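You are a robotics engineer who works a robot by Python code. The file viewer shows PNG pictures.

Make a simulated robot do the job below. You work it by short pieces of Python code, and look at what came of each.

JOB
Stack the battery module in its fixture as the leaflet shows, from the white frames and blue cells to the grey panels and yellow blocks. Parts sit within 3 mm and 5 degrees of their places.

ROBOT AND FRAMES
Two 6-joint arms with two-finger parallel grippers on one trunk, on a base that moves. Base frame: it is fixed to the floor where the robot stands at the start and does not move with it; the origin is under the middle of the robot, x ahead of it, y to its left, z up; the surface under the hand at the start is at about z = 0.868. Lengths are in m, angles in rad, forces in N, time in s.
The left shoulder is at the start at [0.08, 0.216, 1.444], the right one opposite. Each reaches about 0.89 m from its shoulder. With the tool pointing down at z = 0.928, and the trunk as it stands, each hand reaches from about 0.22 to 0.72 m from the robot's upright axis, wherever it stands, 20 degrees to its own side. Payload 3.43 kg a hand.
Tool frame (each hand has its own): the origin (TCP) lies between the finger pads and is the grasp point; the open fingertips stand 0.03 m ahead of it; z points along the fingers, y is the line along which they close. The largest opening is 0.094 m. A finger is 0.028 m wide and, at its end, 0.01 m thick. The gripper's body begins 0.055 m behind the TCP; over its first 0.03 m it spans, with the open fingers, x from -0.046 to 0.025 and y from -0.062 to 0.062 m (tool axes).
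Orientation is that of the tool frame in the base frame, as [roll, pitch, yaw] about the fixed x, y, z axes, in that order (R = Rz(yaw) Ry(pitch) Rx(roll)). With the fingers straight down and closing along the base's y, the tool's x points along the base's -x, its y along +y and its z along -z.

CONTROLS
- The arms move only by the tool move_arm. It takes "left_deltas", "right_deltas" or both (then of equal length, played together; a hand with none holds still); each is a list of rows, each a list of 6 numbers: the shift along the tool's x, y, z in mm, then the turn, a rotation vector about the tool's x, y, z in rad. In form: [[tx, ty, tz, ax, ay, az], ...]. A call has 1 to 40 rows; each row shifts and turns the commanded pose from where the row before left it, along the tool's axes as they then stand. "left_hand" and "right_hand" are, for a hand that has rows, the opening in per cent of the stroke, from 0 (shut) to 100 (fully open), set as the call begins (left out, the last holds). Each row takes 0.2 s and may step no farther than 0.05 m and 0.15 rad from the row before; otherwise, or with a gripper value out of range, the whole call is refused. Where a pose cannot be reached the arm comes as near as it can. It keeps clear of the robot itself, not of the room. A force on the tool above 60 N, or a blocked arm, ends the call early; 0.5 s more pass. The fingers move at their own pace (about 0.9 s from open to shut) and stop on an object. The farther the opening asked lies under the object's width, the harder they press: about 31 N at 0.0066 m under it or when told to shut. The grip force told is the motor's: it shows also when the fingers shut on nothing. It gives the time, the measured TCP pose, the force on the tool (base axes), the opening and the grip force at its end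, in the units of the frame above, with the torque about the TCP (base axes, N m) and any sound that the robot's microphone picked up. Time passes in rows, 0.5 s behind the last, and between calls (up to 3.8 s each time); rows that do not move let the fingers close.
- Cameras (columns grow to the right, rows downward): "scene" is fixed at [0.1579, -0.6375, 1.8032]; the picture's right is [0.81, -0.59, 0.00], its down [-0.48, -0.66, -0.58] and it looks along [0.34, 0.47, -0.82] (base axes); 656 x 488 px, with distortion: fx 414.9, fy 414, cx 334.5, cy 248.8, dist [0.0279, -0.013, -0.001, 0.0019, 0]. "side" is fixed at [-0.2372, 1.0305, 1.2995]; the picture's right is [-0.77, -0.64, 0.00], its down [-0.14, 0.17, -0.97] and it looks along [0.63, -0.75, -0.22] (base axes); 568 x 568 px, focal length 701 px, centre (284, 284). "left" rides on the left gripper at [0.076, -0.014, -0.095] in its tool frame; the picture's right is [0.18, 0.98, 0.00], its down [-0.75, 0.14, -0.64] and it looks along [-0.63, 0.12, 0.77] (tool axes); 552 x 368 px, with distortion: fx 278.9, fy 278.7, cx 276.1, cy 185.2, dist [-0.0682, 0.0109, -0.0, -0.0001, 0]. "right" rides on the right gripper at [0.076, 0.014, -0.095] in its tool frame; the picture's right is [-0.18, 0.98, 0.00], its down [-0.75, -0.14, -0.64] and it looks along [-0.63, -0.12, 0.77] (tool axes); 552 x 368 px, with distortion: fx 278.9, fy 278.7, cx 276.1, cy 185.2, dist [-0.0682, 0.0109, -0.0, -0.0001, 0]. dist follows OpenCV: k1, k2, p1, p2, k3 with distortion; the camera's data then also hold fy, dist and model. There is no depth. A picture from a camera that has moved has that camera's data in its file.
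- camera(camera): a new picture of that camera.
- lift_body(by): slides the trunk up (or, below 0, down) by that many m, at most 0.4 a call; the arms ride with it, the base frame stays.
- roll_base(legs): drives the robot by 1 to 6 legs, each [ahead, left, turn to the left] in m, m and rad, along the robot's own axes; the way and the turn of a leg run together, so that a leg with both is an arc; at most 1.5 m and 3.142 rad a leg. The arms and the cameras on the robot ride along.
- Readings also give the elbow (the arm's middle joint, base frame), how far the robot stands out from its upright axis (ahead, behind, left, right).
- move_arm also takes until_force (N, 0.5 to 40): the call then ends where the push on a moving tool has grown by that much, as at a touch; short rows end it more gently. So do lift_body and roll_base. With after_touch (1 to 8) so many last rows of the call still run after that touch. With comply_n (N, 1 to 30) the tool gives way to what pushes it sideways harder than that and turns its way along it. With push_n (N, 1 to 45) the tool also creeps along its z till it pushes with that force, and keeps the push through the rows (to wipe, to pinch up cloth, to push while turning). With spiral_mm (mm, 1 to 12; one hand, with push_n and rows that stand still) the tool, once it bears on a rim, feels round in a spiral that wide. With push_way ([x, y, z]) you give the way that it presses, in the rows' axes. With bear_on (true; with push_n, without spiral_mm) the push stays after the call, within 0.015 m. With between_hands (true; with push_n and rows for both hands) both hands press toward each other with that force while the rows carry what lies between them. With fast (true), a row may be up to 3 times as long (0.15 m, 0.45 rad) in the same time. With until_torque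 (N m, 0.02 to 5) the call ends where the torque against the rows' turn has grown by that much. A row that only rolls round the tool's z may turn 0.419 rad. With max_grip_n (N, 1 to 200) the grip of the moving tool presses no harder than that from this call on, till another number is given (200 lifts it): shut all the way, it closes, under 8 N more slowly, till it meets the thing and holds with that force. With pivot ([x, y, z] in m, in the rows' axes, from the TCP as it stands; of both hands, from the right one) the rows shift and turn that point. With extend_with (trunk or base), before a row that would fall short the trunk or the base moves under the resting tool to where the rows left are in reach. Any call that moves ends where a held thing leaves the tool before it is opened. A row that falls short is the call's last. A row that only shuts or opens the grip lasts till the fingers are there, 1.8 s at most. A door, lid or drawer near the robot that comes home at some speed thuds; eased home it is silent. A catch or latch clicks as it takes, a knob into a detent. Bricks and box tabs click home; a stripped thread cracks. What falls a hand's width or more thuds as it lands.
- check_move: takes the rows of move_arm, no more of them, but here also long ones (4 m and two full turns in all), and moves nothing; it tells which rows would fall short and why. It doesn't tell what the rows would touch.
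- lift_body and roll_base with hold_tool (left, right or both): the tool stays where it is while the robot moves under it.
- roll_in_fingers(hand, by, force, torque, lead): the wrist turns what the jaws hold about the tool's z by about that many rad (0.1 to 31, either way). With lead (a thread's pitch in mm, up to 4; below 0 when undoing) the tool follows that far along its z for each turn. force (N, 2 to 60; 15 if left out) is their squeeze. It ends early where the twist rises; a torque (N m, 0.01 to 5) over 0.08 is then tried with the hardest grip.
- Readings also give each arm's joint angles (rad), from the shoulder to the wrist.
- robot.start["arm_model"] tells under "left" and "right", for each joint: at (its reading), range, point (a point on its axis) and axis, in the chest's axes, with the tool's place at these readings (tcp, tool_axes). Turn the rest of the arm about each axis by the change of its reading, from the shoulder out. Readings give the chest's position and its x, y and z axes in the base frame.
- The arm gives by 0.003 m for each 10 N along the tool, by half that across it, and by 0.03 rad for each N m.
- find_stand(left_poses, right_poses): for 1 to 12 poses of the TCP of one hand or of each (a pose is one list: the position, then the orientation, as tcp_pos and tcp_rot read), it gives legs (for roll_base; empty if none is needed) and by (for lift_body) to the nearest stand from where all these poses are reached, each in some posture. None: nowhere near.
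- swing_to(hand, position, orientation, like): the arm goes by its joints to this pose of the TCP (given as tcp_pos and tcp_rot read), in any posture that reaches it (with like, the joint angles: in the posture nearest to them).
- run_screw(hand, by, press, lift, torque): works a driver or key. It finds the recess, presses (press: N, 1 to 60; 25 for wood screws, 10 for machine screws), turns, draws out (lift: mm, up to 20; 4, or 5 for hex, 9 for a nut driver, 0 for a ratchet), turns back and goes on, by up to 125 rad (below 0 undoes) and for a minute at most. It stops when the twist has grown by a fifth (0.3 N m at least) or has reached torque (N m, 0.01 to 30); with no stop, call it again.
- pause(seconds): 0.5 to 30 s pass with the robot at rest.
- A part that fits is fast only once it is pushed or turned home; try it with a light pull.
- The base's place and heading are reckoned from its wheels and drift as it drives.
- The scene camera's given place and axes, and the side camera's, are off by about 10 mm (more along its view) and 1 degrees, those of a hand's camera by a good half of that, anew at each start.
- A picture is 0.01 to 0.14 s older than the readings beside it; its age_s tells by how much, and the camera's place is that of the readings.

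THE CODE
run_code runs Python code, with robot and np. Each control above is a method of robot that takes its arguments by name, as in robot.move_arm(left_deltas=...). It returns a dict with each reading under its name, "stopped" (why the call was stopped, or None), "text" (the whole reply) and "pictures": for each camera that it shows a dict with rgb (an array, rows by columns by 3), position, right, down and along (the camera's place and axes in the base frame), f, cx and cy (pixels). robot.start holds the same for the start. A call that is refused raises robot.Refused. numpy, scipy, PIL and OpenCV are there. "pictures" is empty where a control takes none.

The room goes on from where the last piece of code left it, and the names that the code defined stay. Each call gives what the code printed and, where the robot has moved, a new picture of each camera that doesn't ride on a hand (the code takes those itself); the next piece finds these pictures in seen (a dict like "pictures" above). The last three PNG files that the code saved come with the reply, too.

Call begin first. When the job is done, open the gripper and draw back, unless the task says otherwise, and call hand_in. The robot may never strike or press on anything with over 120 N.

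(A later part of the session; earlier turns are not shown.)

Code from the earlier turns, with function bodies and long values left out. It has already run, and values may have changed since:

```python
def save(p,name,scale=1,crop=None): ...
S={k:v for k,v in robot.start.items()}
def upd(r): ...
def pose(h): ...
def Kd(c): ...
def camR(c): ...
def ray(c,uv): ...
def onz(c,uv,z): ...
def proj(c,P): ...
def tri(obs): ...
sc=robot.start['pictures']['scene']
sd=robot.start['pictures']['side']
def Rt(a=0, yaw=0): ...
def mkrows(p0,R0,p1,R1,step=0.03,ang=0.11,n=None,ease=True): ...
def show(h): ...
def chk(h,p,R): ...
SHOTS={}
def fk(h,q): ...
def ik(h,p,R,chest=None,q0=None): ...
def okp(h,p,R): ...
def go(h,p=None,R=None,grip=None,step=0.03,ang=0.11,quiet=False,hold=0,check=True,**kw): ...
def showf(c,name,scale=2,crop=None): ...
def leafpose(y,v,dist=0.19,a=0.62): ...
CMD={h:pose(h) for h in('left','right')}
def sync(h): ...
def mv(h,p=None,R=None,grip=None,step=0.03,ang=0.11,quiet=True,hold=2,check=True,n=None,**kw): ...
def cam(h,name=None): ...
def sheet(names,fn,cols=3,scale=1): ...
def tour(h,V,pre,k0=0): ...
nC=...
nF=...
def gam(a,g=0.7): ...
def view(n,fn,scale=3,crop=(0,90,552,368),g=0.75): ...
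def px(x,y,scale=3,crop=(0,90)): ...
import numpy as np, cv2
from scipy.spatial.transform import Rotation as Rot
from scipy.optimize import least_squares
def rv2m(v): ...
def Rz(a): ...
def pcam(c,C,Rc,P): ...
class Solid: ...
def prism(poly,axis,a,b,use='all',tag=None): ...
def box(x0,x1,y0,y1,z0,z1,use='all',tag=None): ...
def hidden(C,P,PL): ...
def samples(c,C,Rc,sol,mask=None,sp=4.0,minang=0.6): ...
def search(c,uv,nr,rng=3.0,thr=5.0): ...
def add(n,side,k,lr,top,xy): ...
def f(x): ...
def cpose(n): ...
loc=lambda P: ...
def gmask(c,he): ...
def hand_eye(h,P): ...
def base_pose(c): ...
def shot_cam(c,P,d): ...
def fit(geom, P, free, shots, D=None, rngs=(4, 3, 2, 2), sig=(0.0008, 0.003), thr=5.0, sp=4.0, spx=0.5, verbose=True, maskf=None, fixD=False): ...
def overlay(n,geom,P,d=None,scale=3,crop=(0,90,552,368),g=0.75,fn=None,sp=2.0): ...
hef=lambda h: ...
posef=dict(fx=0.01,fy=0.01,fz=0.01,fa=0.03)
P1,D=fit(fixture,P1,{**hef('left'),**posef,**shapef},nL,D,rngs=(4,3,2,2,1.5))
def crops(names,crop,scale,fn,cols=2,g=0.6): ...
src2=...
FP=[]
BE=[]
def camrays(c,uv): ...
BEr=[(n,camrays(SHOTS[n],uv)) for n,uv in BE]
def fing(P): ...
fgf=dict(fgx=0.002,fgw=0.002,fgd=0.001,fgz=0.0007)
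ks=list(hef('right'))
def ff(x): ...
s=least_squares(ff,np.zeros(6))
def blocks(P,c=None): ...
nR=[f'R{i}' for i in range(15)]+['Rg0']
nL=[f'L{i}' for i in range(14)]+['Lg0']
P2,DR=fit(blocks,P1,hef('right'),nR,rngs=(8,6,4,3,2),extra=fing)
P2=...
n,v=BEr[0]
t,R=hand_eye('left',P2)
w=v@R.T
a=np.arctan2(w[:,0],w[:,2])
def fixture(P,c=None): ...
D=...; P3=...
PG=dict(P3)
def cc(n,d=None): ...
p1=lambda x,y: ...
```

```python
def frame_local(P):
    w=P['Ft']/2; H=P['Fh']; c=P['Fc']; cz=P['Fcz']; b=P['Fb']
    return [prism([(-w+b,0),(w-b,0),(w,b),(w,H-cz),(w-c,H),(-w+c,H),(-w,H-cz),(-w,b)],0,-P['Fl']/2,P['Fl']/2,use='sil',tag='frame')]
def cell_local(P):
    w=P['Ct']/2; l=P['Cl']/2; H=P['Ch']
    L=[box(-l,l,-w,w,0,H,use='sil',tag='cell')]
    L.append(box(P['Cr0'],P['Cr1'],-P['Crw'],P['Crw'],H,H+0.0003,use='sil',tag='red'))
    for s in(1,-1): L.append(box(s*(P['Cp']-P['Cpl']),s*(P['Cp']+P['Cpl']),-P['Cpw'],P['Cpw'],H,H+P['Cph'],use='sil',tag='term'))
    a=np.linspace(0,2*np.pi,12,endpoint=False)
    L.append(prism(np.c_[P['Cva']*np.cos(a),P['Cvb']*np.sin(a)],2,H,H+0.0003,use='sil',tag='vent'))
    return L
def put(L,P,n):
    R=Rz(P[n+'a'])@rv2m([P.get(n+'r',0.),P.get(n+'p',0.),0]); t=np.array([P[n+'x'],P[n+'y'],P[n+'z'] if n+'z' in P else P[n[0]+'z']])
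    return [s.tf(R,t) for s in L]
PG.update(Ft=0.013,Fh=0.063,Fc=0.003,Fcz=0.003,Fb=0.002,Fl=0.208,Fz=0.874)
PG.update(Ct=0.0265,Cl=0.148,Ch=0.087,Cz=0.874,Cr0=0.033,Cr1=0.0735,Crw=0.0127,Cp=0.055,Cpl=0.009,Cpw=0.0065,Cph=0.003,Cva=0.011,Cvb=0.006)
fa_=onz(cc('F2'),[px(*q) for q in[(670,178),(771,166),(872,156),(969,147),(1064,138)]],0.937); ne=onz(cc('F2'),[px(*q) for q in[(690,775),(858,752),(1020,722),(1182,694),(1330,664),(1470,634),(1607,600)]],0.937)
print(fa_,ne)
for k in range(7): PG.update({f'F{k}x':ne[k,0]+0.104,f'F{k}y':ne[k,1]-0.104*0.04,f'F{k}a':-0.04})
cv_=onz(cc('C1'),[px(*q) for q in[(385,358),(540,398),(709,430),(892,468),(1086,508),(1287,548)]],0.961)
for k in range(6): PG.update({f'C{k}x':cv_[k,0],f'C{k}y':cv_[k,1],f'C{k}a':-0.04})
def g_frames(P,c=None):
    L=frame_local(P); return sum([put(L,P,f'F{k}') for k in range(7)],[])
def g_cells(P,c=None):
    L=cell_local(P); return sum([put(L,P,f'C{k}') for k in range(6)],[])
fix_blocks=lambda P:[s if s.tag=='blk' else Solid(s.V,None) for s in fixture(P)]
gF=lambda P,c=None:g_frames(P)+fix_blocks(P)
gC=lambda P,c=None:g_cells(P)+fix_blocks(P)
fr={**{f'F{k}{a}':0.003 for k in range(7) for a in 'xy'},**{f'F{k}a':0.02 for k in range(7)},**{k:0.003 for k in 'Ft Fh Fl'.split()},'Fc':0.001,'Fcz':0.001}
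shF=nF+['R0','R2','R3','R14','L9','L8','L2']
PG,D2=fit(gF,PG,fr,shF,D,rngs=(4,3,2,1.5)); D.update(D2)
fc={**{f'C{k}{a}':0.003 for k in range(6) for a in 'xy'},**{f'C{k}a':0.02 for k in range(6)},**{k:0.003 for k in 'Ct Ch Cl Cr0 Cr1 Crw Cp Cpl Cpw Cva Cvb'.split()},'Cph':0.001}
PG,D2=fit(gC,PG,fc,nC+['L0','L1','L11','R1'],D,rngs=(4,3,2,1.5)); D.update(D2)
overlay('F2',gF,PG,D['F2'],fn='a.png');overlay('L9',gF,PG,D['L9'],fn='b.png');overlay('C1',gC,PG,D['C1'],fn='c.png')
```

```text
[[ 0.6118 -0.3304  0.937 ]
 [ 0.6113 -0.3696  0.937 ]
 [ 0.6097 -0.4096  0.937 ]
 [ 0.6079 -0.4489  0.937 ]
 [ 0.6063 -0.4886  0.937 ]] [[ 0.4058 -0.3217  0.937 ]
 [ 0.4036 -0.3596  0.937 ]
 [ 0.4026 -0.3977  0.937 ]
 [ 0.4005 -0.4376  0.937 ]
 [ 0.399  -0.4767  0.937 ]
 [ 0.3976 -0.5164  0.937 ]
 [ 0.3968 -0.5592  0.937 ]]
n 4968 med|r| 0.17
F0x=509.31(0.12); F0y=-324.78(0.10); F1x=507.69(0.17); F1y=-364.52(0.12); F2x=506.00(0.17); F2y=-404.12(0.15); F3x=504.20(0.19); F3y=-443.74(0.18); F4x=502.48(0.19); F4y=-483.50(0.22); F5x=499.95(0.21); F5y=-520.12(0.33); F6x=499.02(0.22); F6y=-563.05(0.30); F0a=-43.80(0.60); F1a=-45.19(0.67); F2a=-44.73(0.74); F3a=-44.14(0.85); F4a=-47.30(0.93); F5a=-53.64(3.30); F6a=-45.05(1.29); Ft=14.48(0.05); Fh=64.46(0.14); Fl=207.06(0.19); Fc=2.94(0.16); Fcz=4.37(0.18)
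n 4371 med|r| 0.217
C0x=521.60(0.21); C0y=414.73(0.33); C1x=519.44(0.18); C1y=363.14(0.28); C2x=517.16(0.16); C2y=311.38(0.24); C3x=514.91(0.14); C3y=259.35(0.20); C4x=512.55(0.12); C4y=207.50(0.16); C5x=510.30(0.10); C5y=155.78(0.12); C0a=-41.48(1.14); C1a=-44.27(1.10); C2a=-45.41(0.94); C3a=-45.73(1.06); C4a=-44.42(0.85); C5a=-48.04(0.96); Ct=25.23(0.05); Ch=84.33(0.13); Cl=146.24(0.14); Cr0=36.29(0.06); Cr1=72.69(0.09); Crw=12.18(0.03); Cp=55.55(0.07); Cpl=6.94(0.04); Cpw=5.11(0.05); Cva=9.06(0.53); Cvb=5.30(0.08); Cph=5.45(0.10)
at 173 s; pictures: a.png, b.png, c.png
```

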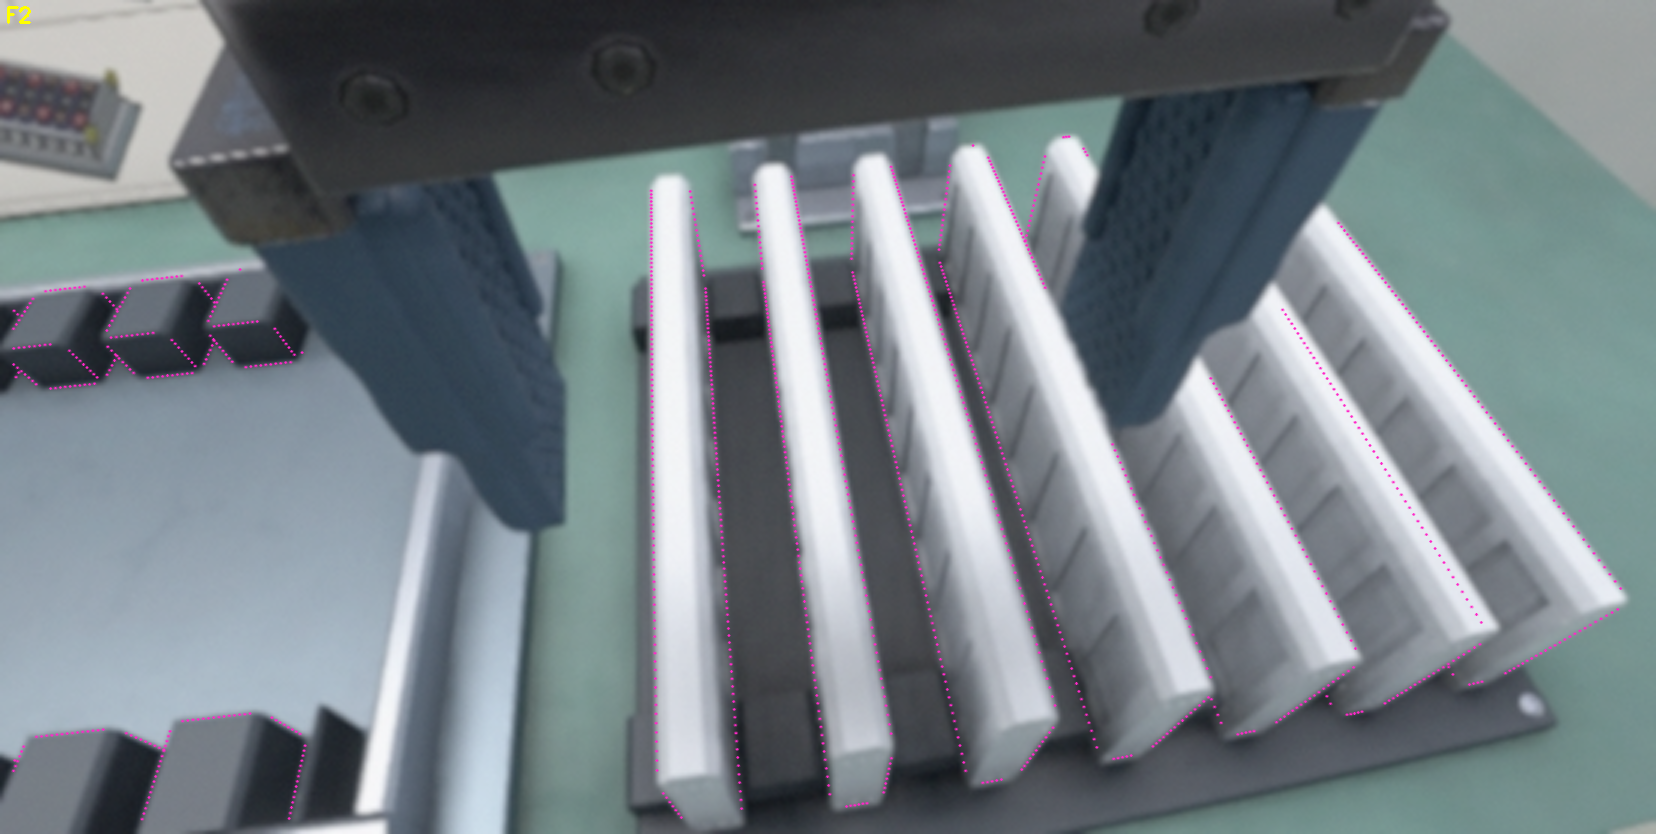

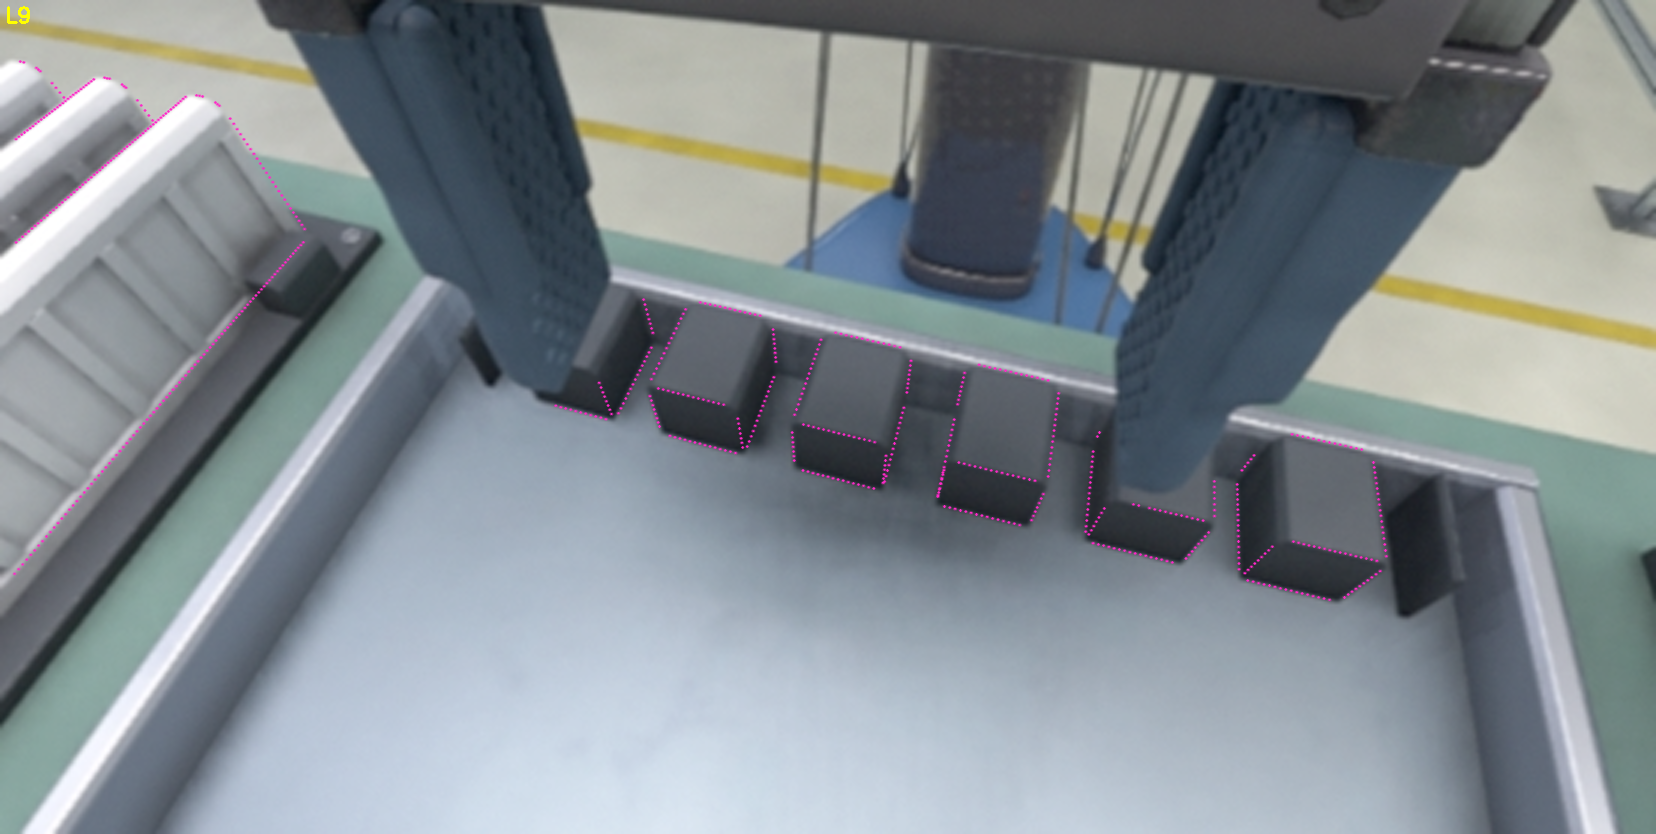

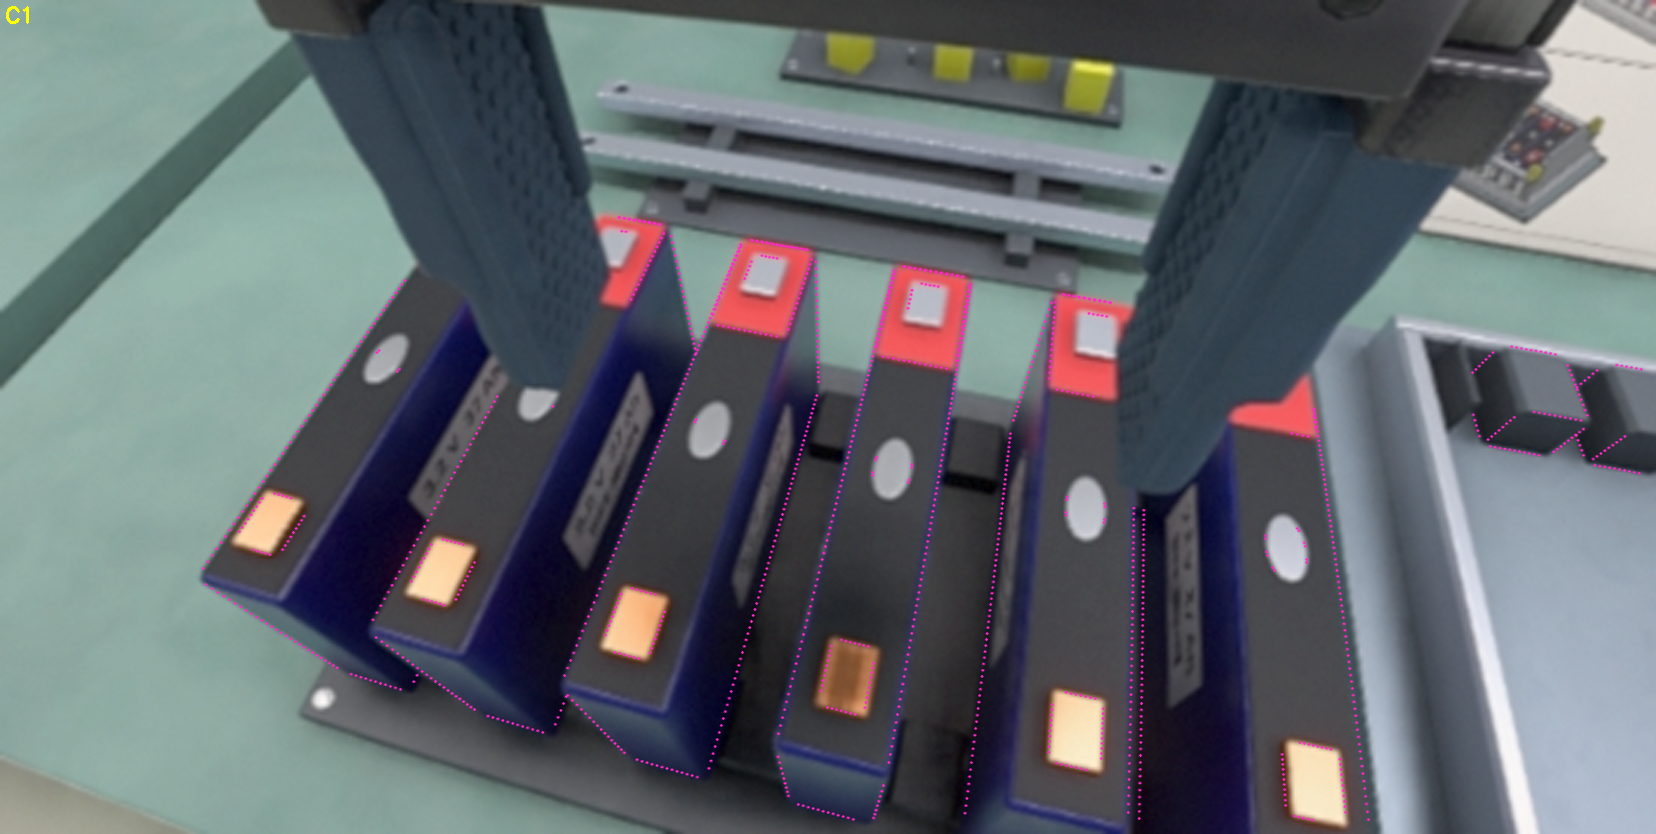

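```python
PG['F5y']=-0.5233; PG['F5a']=-0.045; PG['F5x']=0.5007
def fxw(X,Y,Z,P=None):
    P=P or PG; return Rz(P['fa'])@np.array([X,Y,Z])+np.array([P['fx'],P['fy'],P['fz']])
cp=np.array(S['chest position'])
for a in(0,0.15):
  for dz in(0,-0.03,-0.06):
    print('tilt',a,'dz',dz)
    for nm,p in[('rack0',(0.509,-0.325)),('rack6',(0.499,-0.563)),('slot0',fxw(0,0.1245,0)[:2]),('slot3',fxw(0,0,0)[:2]),('slot6',fxw(0,-0.1245,0)[:2])]:
        o=[]
        for z in(0.938,1.03):
            q,e,m=ik('right',np.r_[p,z],Rt(a,-0.043),cp+[0,0,dz]); o.append((round(e,4),m[[2,4]].round(2)))
        print('  ',nm,o)
```

```text
tilt 0 dz 0
   rack0 [(np.float64(0.0), array([1.13, 0.45])), (np.float64(0.0), array([1.12, 0.16]))]
   rack6 [(np.float64(0.0), array([0.7 , 0.62])), (np.float64(0.0), array([1.08, 0.29]))]
   slot0 [(np.float64(0.0207), array([0.18, 0.9 ])), (np.float64(0.0), array([0.65, 0.49]))]
   slot3 [(np.float64(0.0), array([0.76, 0.6 ])), (np.float64(0.0), array([1.12, 0.28]))]
   slot6 [(np.float64(0.0), array([1.02, 0.49])), (np.float64(0.0), array([1.21, 0.2 ]))]
tilt 0 dz -0.03
   rack0 [(np.float64(0.0), array([1.23, 0.35])), (np.float64(0.0), array([1.05, 0.08]))]
   rack6 [(np.float64(0.0), array([0.86, 0.5 ])), (np.float64(0.0), array([1.17, 0.2 ]))]
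   slot0 [(np.float64(0.0077), array([0.18, 0.84])), (np.float64(0.0), array([0.78, 0.38]))]
   slot3 [(np.float64(0.0), array([0.9 , 0.48])), (np.float64(0.0), array([1.2 , 0.19]))]
   slot6 [(np.float64(0.0), array([1.13, 0.39])), (np.float64(0.0), array([1.14, 0.11]))]
tilt 0 dz -0.06
   rack0 [(np.float64(0.0), array([1.2 , 0.26])), (np.float64(0.0), array([ 0.99, -0.01]))]
   rack6 [(np.float64(0.0), array([0.98, 0.39])), (np.float64(0.0), array([1.23, 0.12]))]
   slot0 [(np.float64(0.0), array([0.42, 0.65])), (np.float64(0.0), array([0.88, 0.28]))]
   slot3 [(np.float64(0.0), array([1.02, 0.38])), (np.float64(0.0), array([1.26, 0.11]))]
   slot6 [(np.float64(0.0), array([1.23, 0.29])), (np.float64(0.0), array([1.08, 0.03]))]
tilt 0.15 dz 0
   rack0 [(np.float64(0.0), array([1.26, 0.56])), (np.float64(0.0), array([1.  , 0.28]))]
   rack6 [(np.float64(0.0), array([0.9 , 0.67])), (np.float64(0.0), array([1.23, 0.37]))]
   slot0 [(np.float64(0.0033), array([0.18, 1.  ])), (np.float64(0.0), array([0.87, 0.51]))]
   slot3 [(np.float64(0.0), array([0.95, 0.66])), (np.float64(0.0), array([1.26, 0.36]))]
   slot6 [(np.float64(0.0), array([1.17, 0.59])), (np.float64(0.0), array([1.08, 0.3 ]))]
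tilt 0.15 dz -0.03
   rack0 [(np.float64(0.0), array([1.17, 0.46])), (np.float64(0.0), array([0.93, 0.19]))]
   rack6 [(np.float64(0.0), array([1.03, 0.56])), (np.float64(0.0), array([1.23, 0.28]))]
   slot0 [(np.float64(0.0), array([0.55, 0.76])), (np.float64(0.0), array([0.97, 0.41]))]
   slot3 [(np.float64(0.0), array([1.07, 0.55])), (np.float64(0.0), array([1.19, 0.27]))]
   slot6 [(np.float64(0.0), array([1.26, 0.49])), (np.float64(0.0), array([1.01, 0.22]))]
tilt 0.15 dz -0.06
   rack0 [(np.float64(0.0), array([1.08, 0.37])), (np.float64(0.0), array([0.87, 0.1 ]))]
   rack6 [(np.float64(0.0), array([1.13, 0.47])), (np.float64(0.0), array([1.16, 0.2 ]))]
   slot0 [(np.float64(0.0), array([0.74, 0.63])), (np.float64(0.0), array([1.05, 0.33]))]
   slot3 [(np.float64(0.0), array([1.17, 0.46])), (np.float64(0.0), array([1.13, 0.19]))]
   slot6 [(np.float64(0.0), array([1.16, 0.4 ])), (np.float64(0.0), array([0.95, 0.13]))]
at 173 s; pictures: none, as the robot has not moved
```

```python
def blend(h,k):
    p,R=CMD[h]; pm,Rm=pose(h)
    CMD[h]=(p+k*(pm-p),rv2m(k*Rot.from_matrix(Rm@R.T).as_rotvec())@R)
def m(h,p=None,R=None,k=None,**kw):
    p0,R0=CMD[h]; r=mv(h,p,R,**kw); p1,R1=CMD[h]
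    L=np.linalg.norm(p1-p0)+0.2*np.linalg.norm(Rot.from_matrix(R1@R0.T).as_rotvec())
    blend(h,k if k is not None else (0.5 if L>0.15 else 0.3 if L>0.06 else 0.0)); return r
def lift(by):
    r=upd(robot.lift_body(by=by)); upd(robot.pause(seconds=1.0)); sync('left'); sync('right'); print('trunk',S['trunk travel left (down, up)'],r['stopped'])
NS=[0]
def locate(h,geom,free={},P=None,rngs=(3,2,1.5),name=None,verbose=False,setcmd=True,sig=(0.001,0.003)):
    NS[0]+=1; n=name or f's{NS[0]}'; c=cam(h,n); c['bp']=CMD[h]
    PP,DD=fit(geom,P or PG,free,[n],rngs=rngs,sig=sig,verbose=verbose); d=DD[n]; D[n]=d
    c['est']=(CMD[h][0]+d[:3],rv2m(d[3:])@CMD[h][1])
    print(f'  {n} loc d',(d*1000).round(1),'vs reading',((c['est'][0]-c['tcp'])*1000).round(1),'n,med',fit.last[0],round(float(fit.last[1]),2))
    if setcmd: CMD[h]=c['est']
    return PP,n
pct=lambda mm:float(np.clip(mm/94*100,0,100))
rackF=list(range(7)); placedF=[]
def sceneF(P,c=None):
    L=frame_local(P); return sum([put(L,P,f'F{k}') for k in rackF+placedF],[])+fix_blocks(P)
m('left',(0.52,0.12,1.09),Rt(0.1,0)); m('left',(0.55,0.36,1.16),Rt(0.25,0))
m('right',(0.51,-0.40,1.09),Rt(0.12,-0.044))
lift(-0.055)
TF=0.12
def fr_grasp(k,dz=0): return np.array([PG[f'F{k}x'],PG[f'F{k}y'],PG['Fz']+PG['Fh']+0.002+dz]),Rt(TF,PG[f'F{k}a'])
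m('right',*fr_grasp(0,0.045),grip=pct(27))
_,n=locate('right',sceneF); m('right',*fr_grasp(0,0.04)); _,n=locate('right',sceneF)
overlay(n,sceneF,PG,D[n],fn='a.png'); show('right')
```

```text
trunk [-0.782, 0.058] None
  s1 loc d [ 2.8  1.5 -1.4 -3.1  3.4 -0.8] vs reading [ 1.1  0.1 -0. ] n,med 567 0.09
  s2 loc d [-0.8 -0.3  0.8  4.3 -0.7 -1.5] vs reading [1.7 0.3 0.1] n,med 532 0.09
right p [ 0.5068 -0.3254  0.9812] rv(deg) [ 0.22 -7.05 -2.53] F [0.4, 0.6, 0.5] T [0.04, 0.05, 0.0] gap 0.0269 gf 0.0 t 183.7
at 184 s; pictures: scene, side, a.png
```

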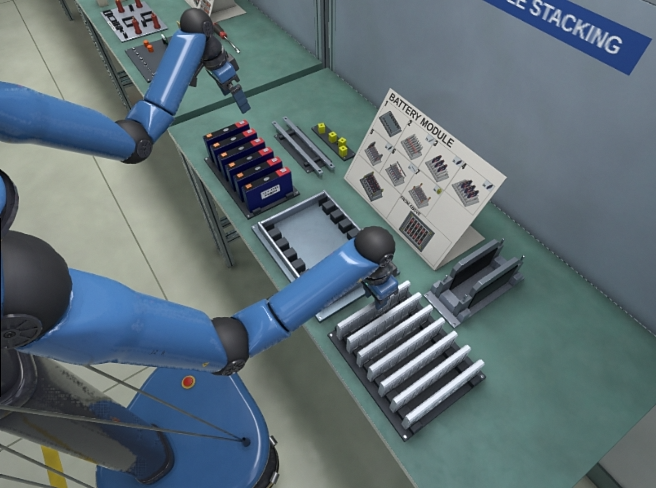

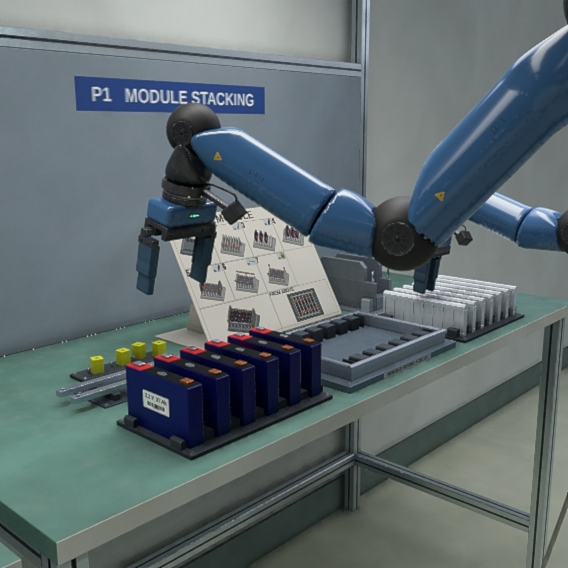

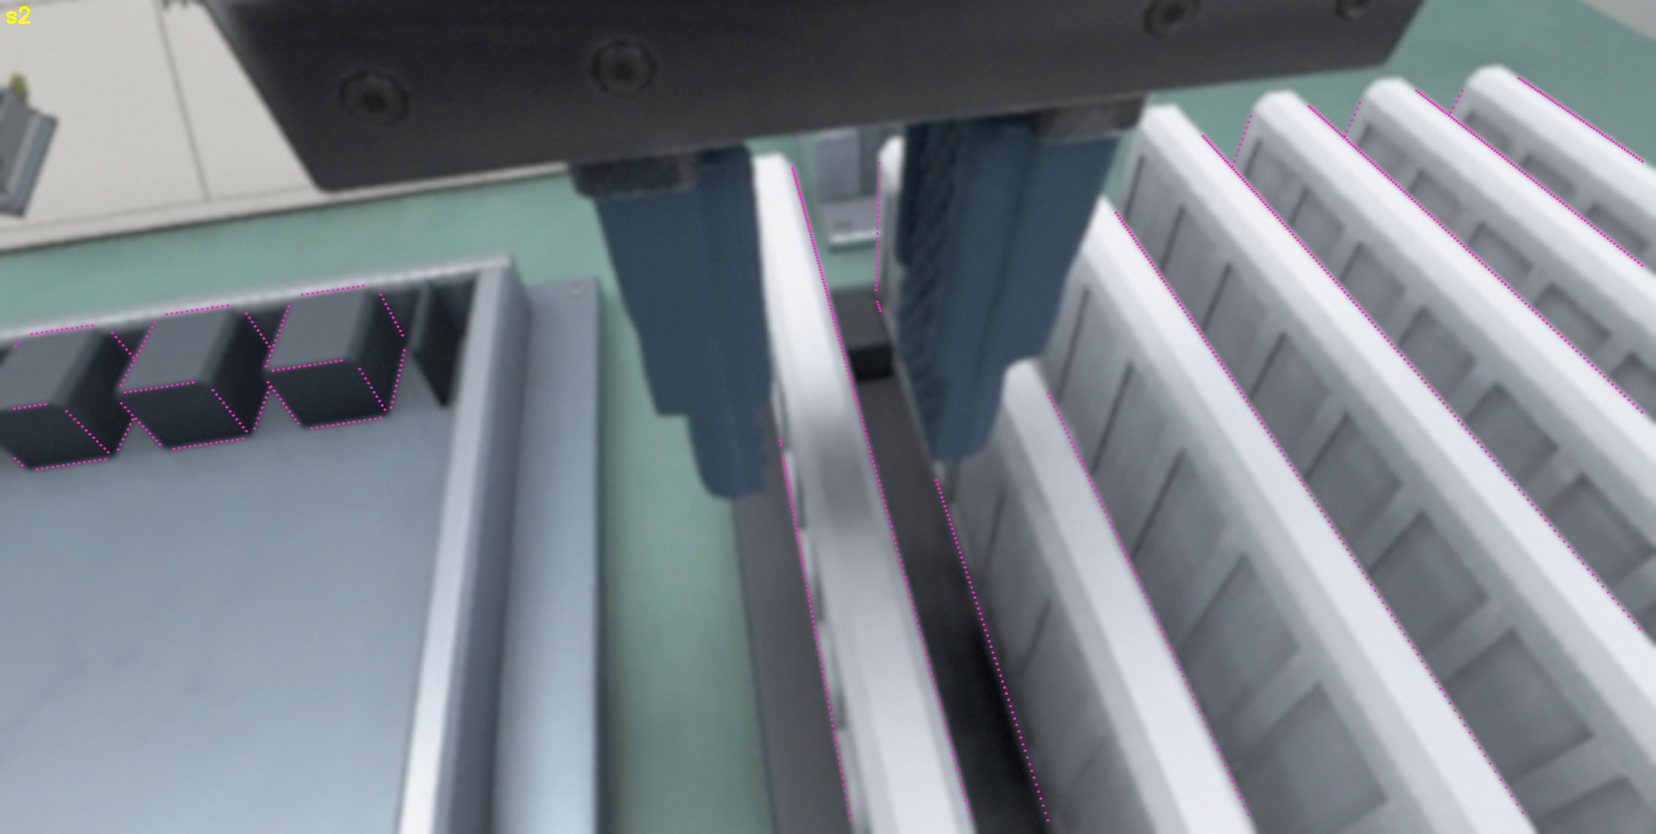

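```python
BAR={}
for n_,v in BEr:
    h=SHOTS[n_]['name']; t,R=hand_eye(h,PG); w=v@R.T; a=np.median(np.arctan2(w[:,0],w[:,2]))
    uu,vv=np.meshgrid(np.arange(552),np.arange(368)); W=camrays(SHOTS[n_],np.c_[uu.ravel(),vv.ravel()])@R.T
    s_=(0.022-t[0])/np.minimum(W[:,0],-1e-6); yy=t[1]+s_*W[:,1]
    BAR[h]=((np.arctan2(W[:,0],W[:,2])<a)&(np.abs(yy)<0.062)).reshape(368,552); print(h,np.degrees(a))
def gmask(c,he):
    g=c['gap']/2; m_=BAR[c['name']].astype(np.uint8); B=[]
    for s in(1,-1):
        B+=[box(-0.014,0.014,s*g,s*(g+0.0105),0.0,0.030),box(-0.015,0.015,s*g,s*(g+0.015),-0.056,0.008),box(-0.017,0.017,s*g,s*(g+0.022),-0.065,-0.045)]
    for b in B:
        P=np.vstack([b.V[a]*(1-t)+b.V[e]*t for a,e,_,_ in b.edges() for t in np.linspace(0,1,8)])
        uv=pcam(c,he[0],he[1],P); cv2.fillConvexPoly(m_,cv2.convexHull(uv.round().astype(np.int32)),1)
    m_[290:,:]=1
    return cv2.dilate(m_,np.ones((7,7),np.uint8))>0
def force(h,sec=1.0):
    upd(robot.pause(seconds=sec)); return np.array(S[h+'_force'])
m('right',*fr_grasp(0),step=0.012,until_force=10); show('right')
_,n=locate('right',sceneF); 
m('right',*fr_grasp(0))
m('right',grip=0,hold=5); show('right'); print(force('right'))
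_,n=locate('right',sceneF)
def inhand(h,pn,P=None):
    P=P or PG; p,R=CMD[h]; Ro=Rz(P[pn+'a']); t=np.array([P[pn+'x'],P[pn+'y'],P[pn+'z'] if pn+'z' in P else P[pn[0]+'z']])
    return R.T@(t-p),R.T@Ro
IH=inhand('right','F0'); print(IH[0],Rot.from_matrix(Rt(TF,0)@IH[1]).as_rotvec())
p,R=CMD['right']; m('right',p+[0,0,0.03],step=0.01); show('right'); print(force('right'))
m('right',p+[0,0,0.088],step=0.02); show('right')
c=cam('right','h0'); view('h0','a.png')
```

```text
left -55.89587021489219
right -49.47910336830149
right p [ 0.5081 -0.3268  0.942 ] rv(deg) [ 0.16 -7.   -2.53] F [-0.4, -0.7, -0.3] T [-0.03, 0.01, -0.02] gap 0.0269 gf 0.0 t 186.0
  s3 loc d [ 1.  -0.1  2.1 -1.2  8.1 -5. ] vs reading [2.2 1.9 0.6] n,med 219 0.36
right p [ 0.5072 -0.3265  0.9409] rv(deg) [ 0.01 -7.56 -2.03] F [0.7, 0.2, 0.9] T [-0.02, 0.11, -0.06] gap 0.0134 gf 30.7 t 188.5
[0.5 1.6 0.4]
  s4 loc d [-2.2 -0.5  0.9 -0.6  3.2 -3.7] vs reading [-0.1  1.2  0.5] n,med 327 0.29
[0.0057 0.0007 0.0672] [ 0.0008 -0.0032  0.0037]
right p [ 0.506  -0.3243  0.9688] rv(deg) [-0.1  -7.45 -2.03] F [0.5, 0.2, -1.7] T [0.03, 0.02, 0.02] gap 0.0134 gf 30.6 t 191.2
[-0.5 -0.2 -1.7]
right p [ 0.5057 -0.3244  1.0269] rv(deg) [-0.1  -7.45 -2.03] F [-0.2, -0.1, -2.3] T [0.0, 0.0, 0.0] gap 0.0134 gf 30.8 t 193.8
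at 194 s; pictures: scene, side, a.png
```

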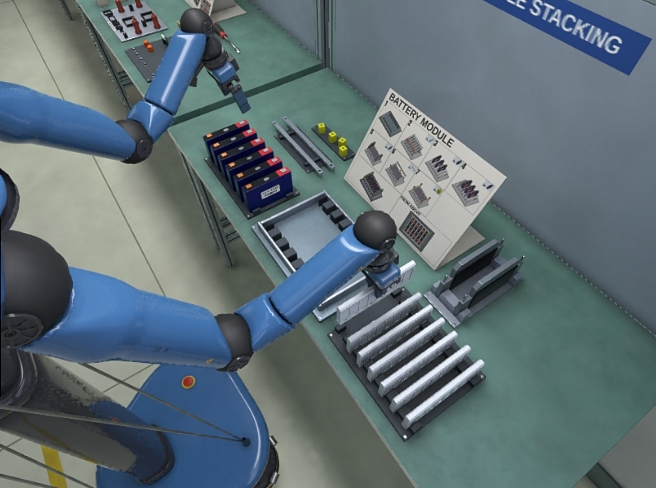

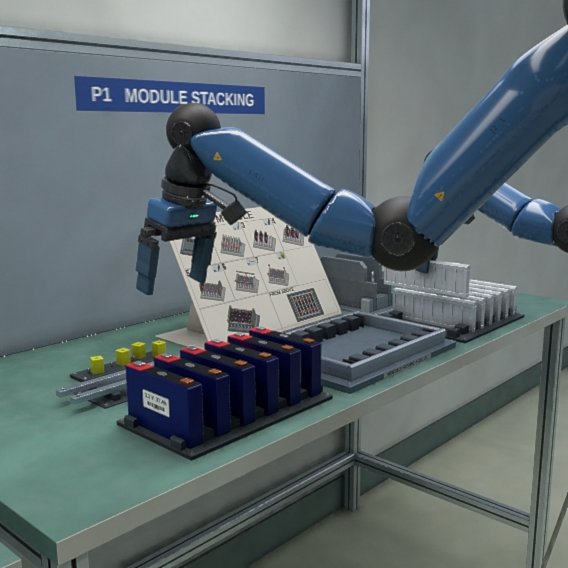

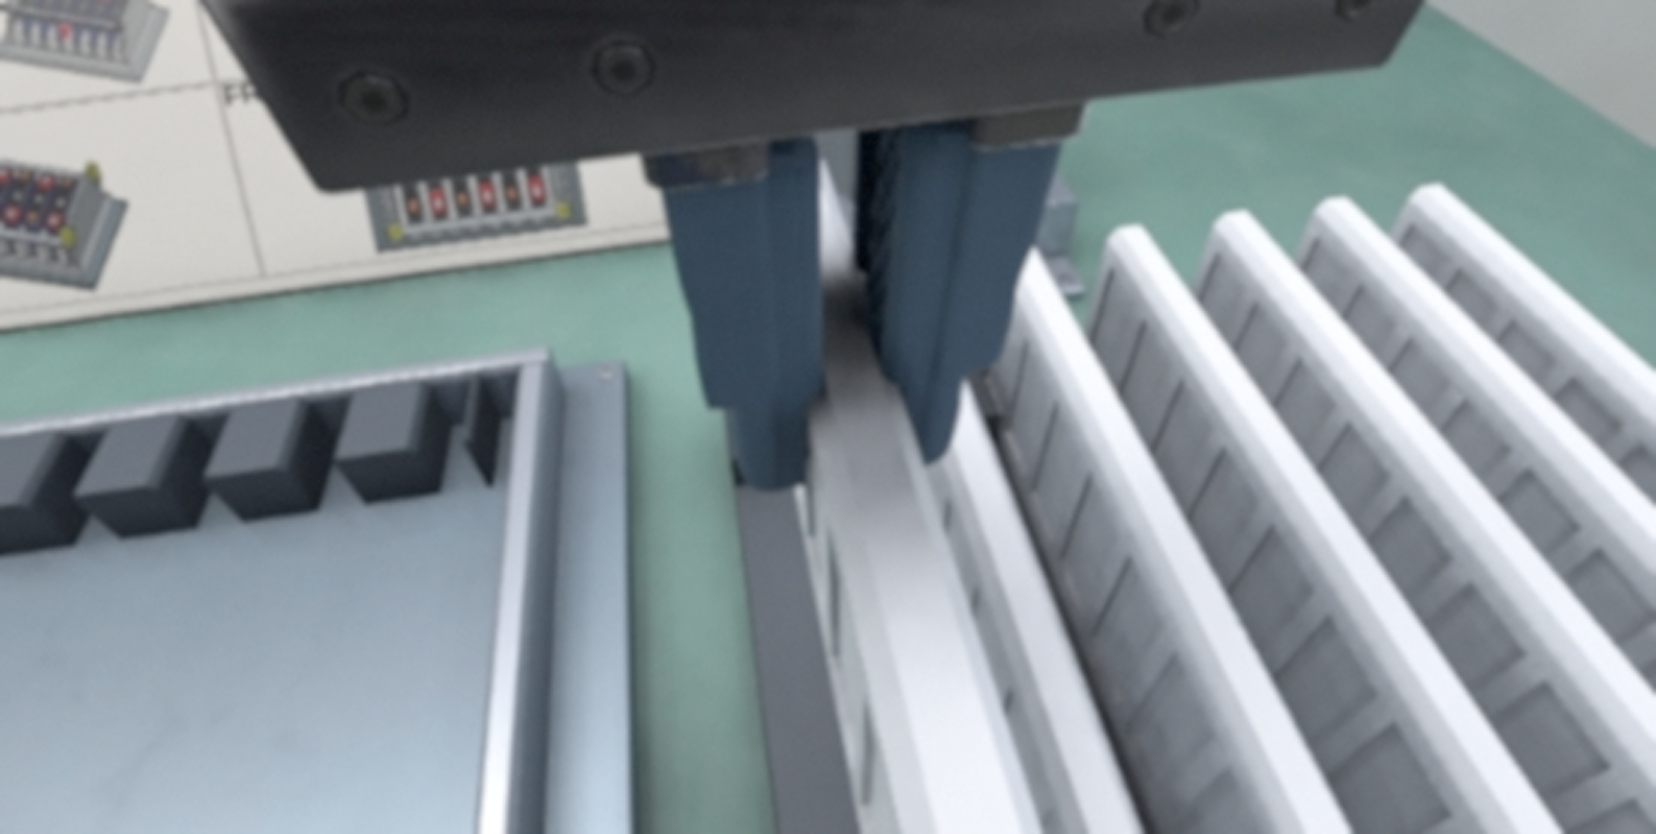

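```python
SHOTS['sc0']=dict(sc,name='scene'); SHOTS['sd0']=dict(sd,name='side')
def q(x,y,s,cr): return ((x+0.5)/s-0.5+cr[0],(y+0.5)/s-0.5+cr[1])
def ft(k,e): return np.array([PG[f'F{k}x'],PG[f'F{k}y'],0.874+PG['Fh']])+Rz(PG[f'F{k}a'])@np.array([e*PG['Fl']/2,0,0])
cvn=lambda k:np.array([PG[f'C{k}x'],PG[f'C{k}y'],0.874+PG['Ch']])
pp={'sc0':[(fxw(-.1265,-.1786,0),q(391,688,3,(190,90))),(fxw(.1265,-.1786,0),q(629,546,3,(190,90))),(fxw(-.1265,.1786,0),q(184,411,3,(190,90))),(ft(6,1),q(876,816,3,(190,90))),(ft(6,-1),q(648,985,3,(190,90))),(cvn(5),q(229,266,3,(190,90))),(cvn(0),q(110,120,3,(190,90)))],
 'sd0':[(cvn(0),q(325,387,2,(0,180))),(cvn(5),q(569,311,2,(0,180))),(fxw(-.1265,.1786,0),q(700,418,2,(0,180))),(fxw(-.1265,-.1786,0),q(912,324,2,(0,180))),(ft(0,-1),q(930,251,2,(0,180))),(ft(6,-1),q(1033,214,2,(0,180))),(ft(0,1),q(773,221,2,(0,180)))]}
for n,L in pp.items():
    c=SHOTS[n]; X=np.array([a for a,b in L]); U=np.array([b for a,b in L])
    s=least_squares(lambda d:np.r_[(pcam(c,*shot_cam(c,PG,d),X)-U).ravel(),d[:3]/0.015,d[3:]/0.02],np.zeros(6)); print(n,s.x*1000,s.fun.round(1)); D[n]=s.x
rackF=[1,2,3,4,5,6]
SHOTS['sc1']=dict(seen['scene'],name='scene'); SHOTS['sd1']=dict(seen['side'],name='side')
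gall=lambda P,c=None:g_frames(P)+g_cells(P)+[s if s.tag in('blk','plate') else Solid(s.V,None) for s in fixture(P)]
# clear pictures: scene and side with arms off the parts
SHOTS['sc2']=dict(sc,name='scene')
_,DD=fit(gall,PG,{},['sc0','sd0'],D,rngs=(2,1.5,1.2,1.2),sig=(0.015,0.02),sp=2.5,thr=12); D.update(DD); print(DD)
overlay('sc0',gall,PG,D['sc0'],4,(195,110,495,445),fn='a.png'); overlay('sd0',gall,PG,D['sd0'],4,(110,250,530,465),fn='b.png')
```

```text
sc0 [  2.1591  -2.165   -2.5494   3.6918  -2.7861 -10.1703] [-0.8  1.5  0.3 -0.2  0.2 -0.6 -0.4 -0.6  0.4 -0.1  0.4  0.2  0.1 -0.3  0.1 -0.1 -0.2  0.2 -0.1 -0.5]
sd0 [ 3.767   3.3343  7.325  -6.6706 -0.0903  4.7805] [-0.1  0.5 -0.2  0.7 -0.  -1.8 -0.5  0.   1.6  0.1 -0.3  0.6 -0.6 -0.2  0.3  0.2  0.5 -0.3 -0.   0.2]
n 1622 med|r| 0.167

{'sc0': array([-0.0016,  0.0004, -0.0074,  0.005 , -0.005 , -0.0155]), 'sd0': array([-0.0047,  0.005 ,  0.0008, -0.0045, -0.0124,  0.0052])}
at 194 s; pictures: a.png, b.png
```

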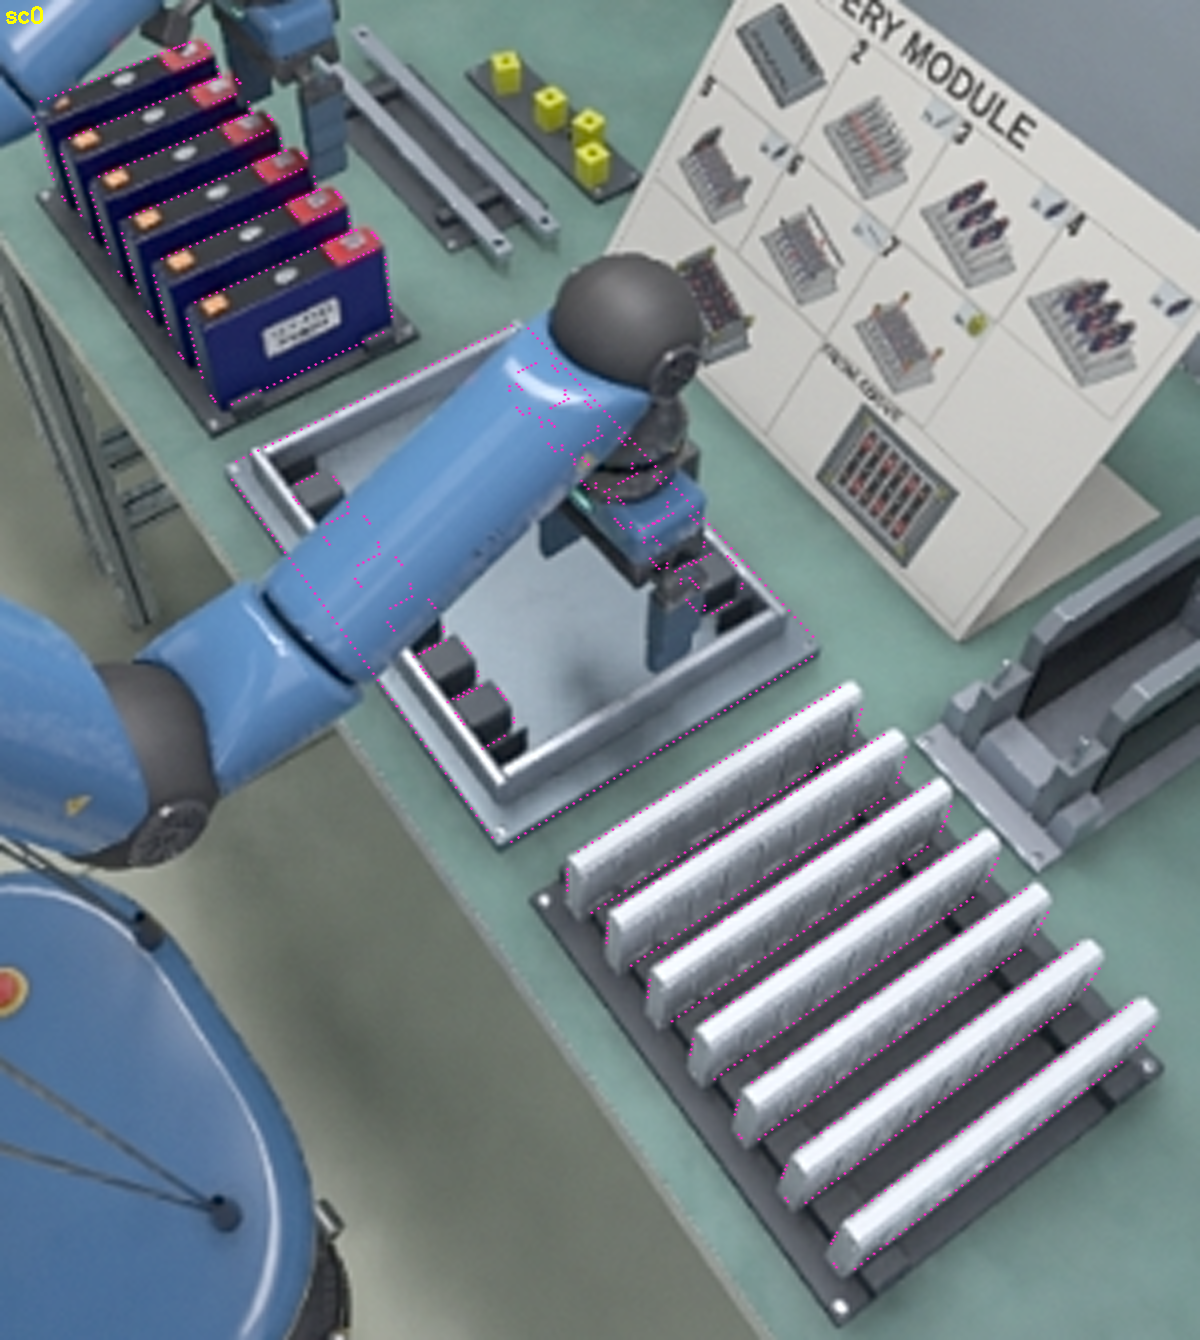

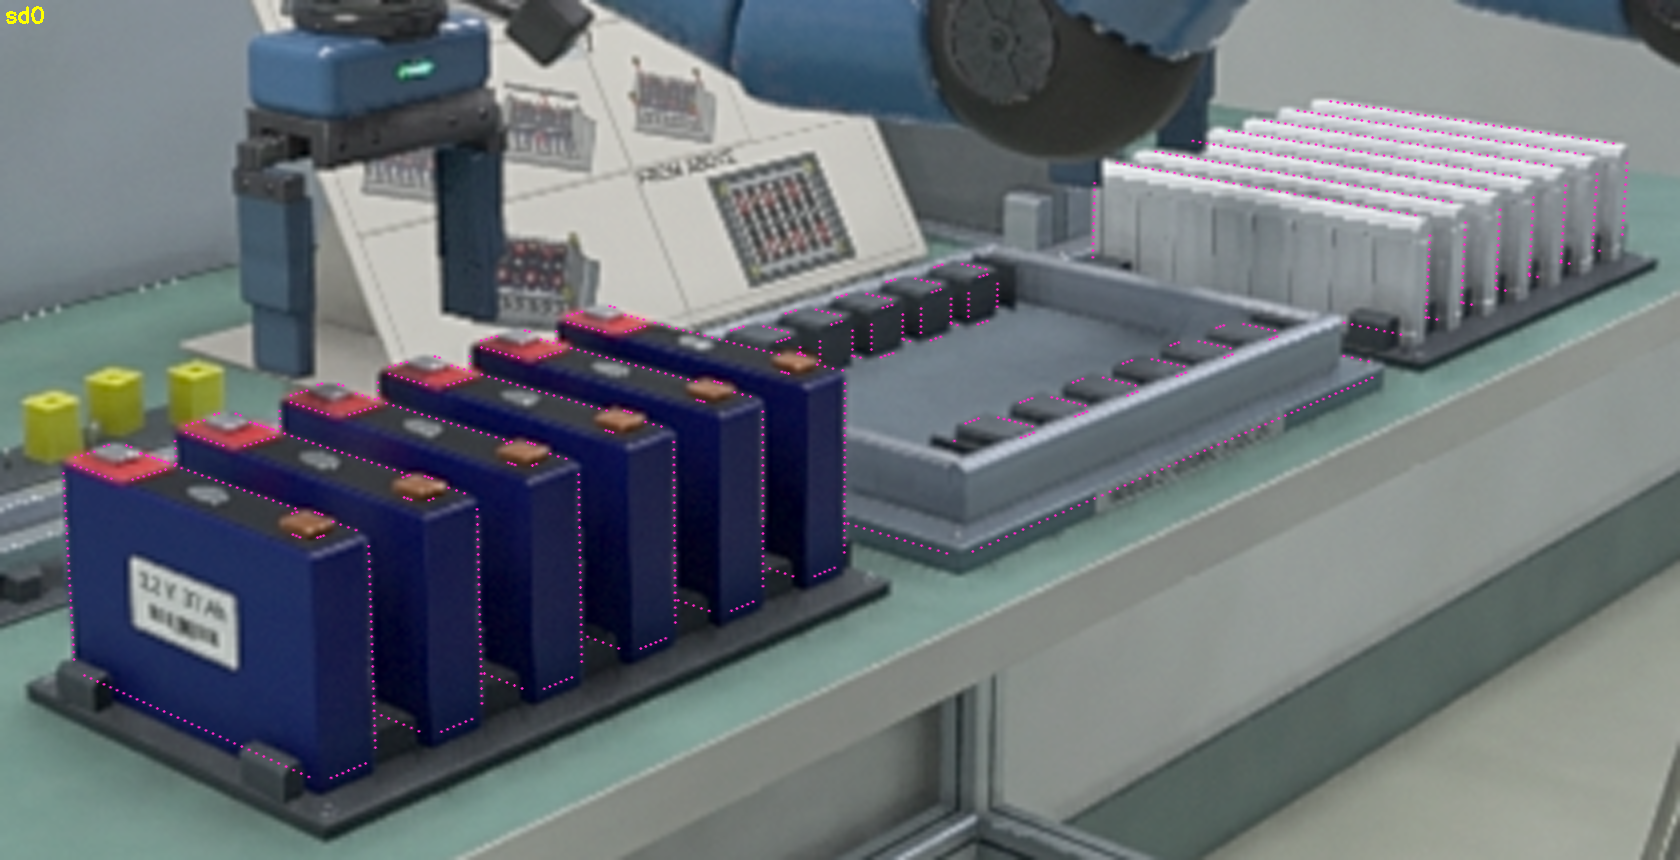

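```python
for n in('sc0','sd0'): SHOTS[n]['sig']=(0.015,0.02)
PT=dict(PG); PT.update(Fz=0.870,Fh=0.0685,Cz=0.870,Ch=0.0885,pt=0.010)
fr2={**fr,'Fz':0.003,'Fb':0.001}; fc2={**fc,'Cz':0.003}
PT,DD=fit(gall,PT,{**fr2,**fc2,'pt':0.003},shF+nC+['L0','L1','L11','R1','sc0','sd0','L6','L10','R13','L13','L12','R8'],D,rngs=(2,1.5,1.5,1.2),sp=3,thr=7); D.update(DD); PG=PT
a=overlay('sd0',gall,PG,D['sd0'],4,(110,250,530,465),fn='b.png'); overlay('L2',gall,PG,D['L2'],fn='a.png'); overlay('C3',gall,PG,D['C3'],fn='c.png')
```

```text
n 18615 med|r| 0.157
F0x=509.91(0.07); F0y=-325.17(0.07); F1x=508.31(0.11); F1y=-365.26(0.08); F2x=506.58(0.12); F2y=-405.43(0.11); F3x=504.75(0.14); F3y=-445.47(0.13); F4x=502.99(0.14); F4y=-485.40(0.16); F5x=501.20(0.15); F5y=-525.58(0.19); F6x=499.40(0.16); F6y=-565.47(0.22); F0a=-44.45(0.45); F1a=-44.87(0.52); F2a=-44.27(0.58); F3a=-44.63(0.67); F4a=-45.04(0.71); F5a=-45.12(0.88); F6a=-46.48(0.98); Ft=14.48(0.04); Fh=70.44(0.44); Fl=207.91(0.13); Fc=3.16(0.09); Fcz=5.39(0.14); Fz=867.03(0.44); Fb=2.04(0.45); C0x=521.56(0.14); C0y=414.96(0.22); C1x=519.44(0.12); C1y=363.27(0.19); C2x=517.24(0.11); C2y=311.40(0.16); C3x=515.04(0.09); C3y=259.34(0.14); C4x=512.72(0.08); C4y=207.54(0.11); C5x=510.54(0.06); C5y=155.79(0.08); C0a=-39.91(0.95); C1a=-42.51(0.93); C2a=-43.60(0.80); C3a=-43.30(0.86); C4a=-43.78(0.72); C5a=-46.03(0.73); Ct=25.34(0.04); Ch=89.82(0.10); Cl=146.31(0.09); Cr0=36.32(0.05); Cr1=72.76(0.07); Crw=12.19(0.03); Cp=55.64(0.06); Cpl=7.00(0.04); Cpw=5.26(0.04); Cva=8.88(0.41); Cvb=5.34(0.08); Cph=5.34(0.09); Cz=868.17(0.12); pt=4.43(0.15)
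at 194 s; pictures: b.png, a.png, c.png
```

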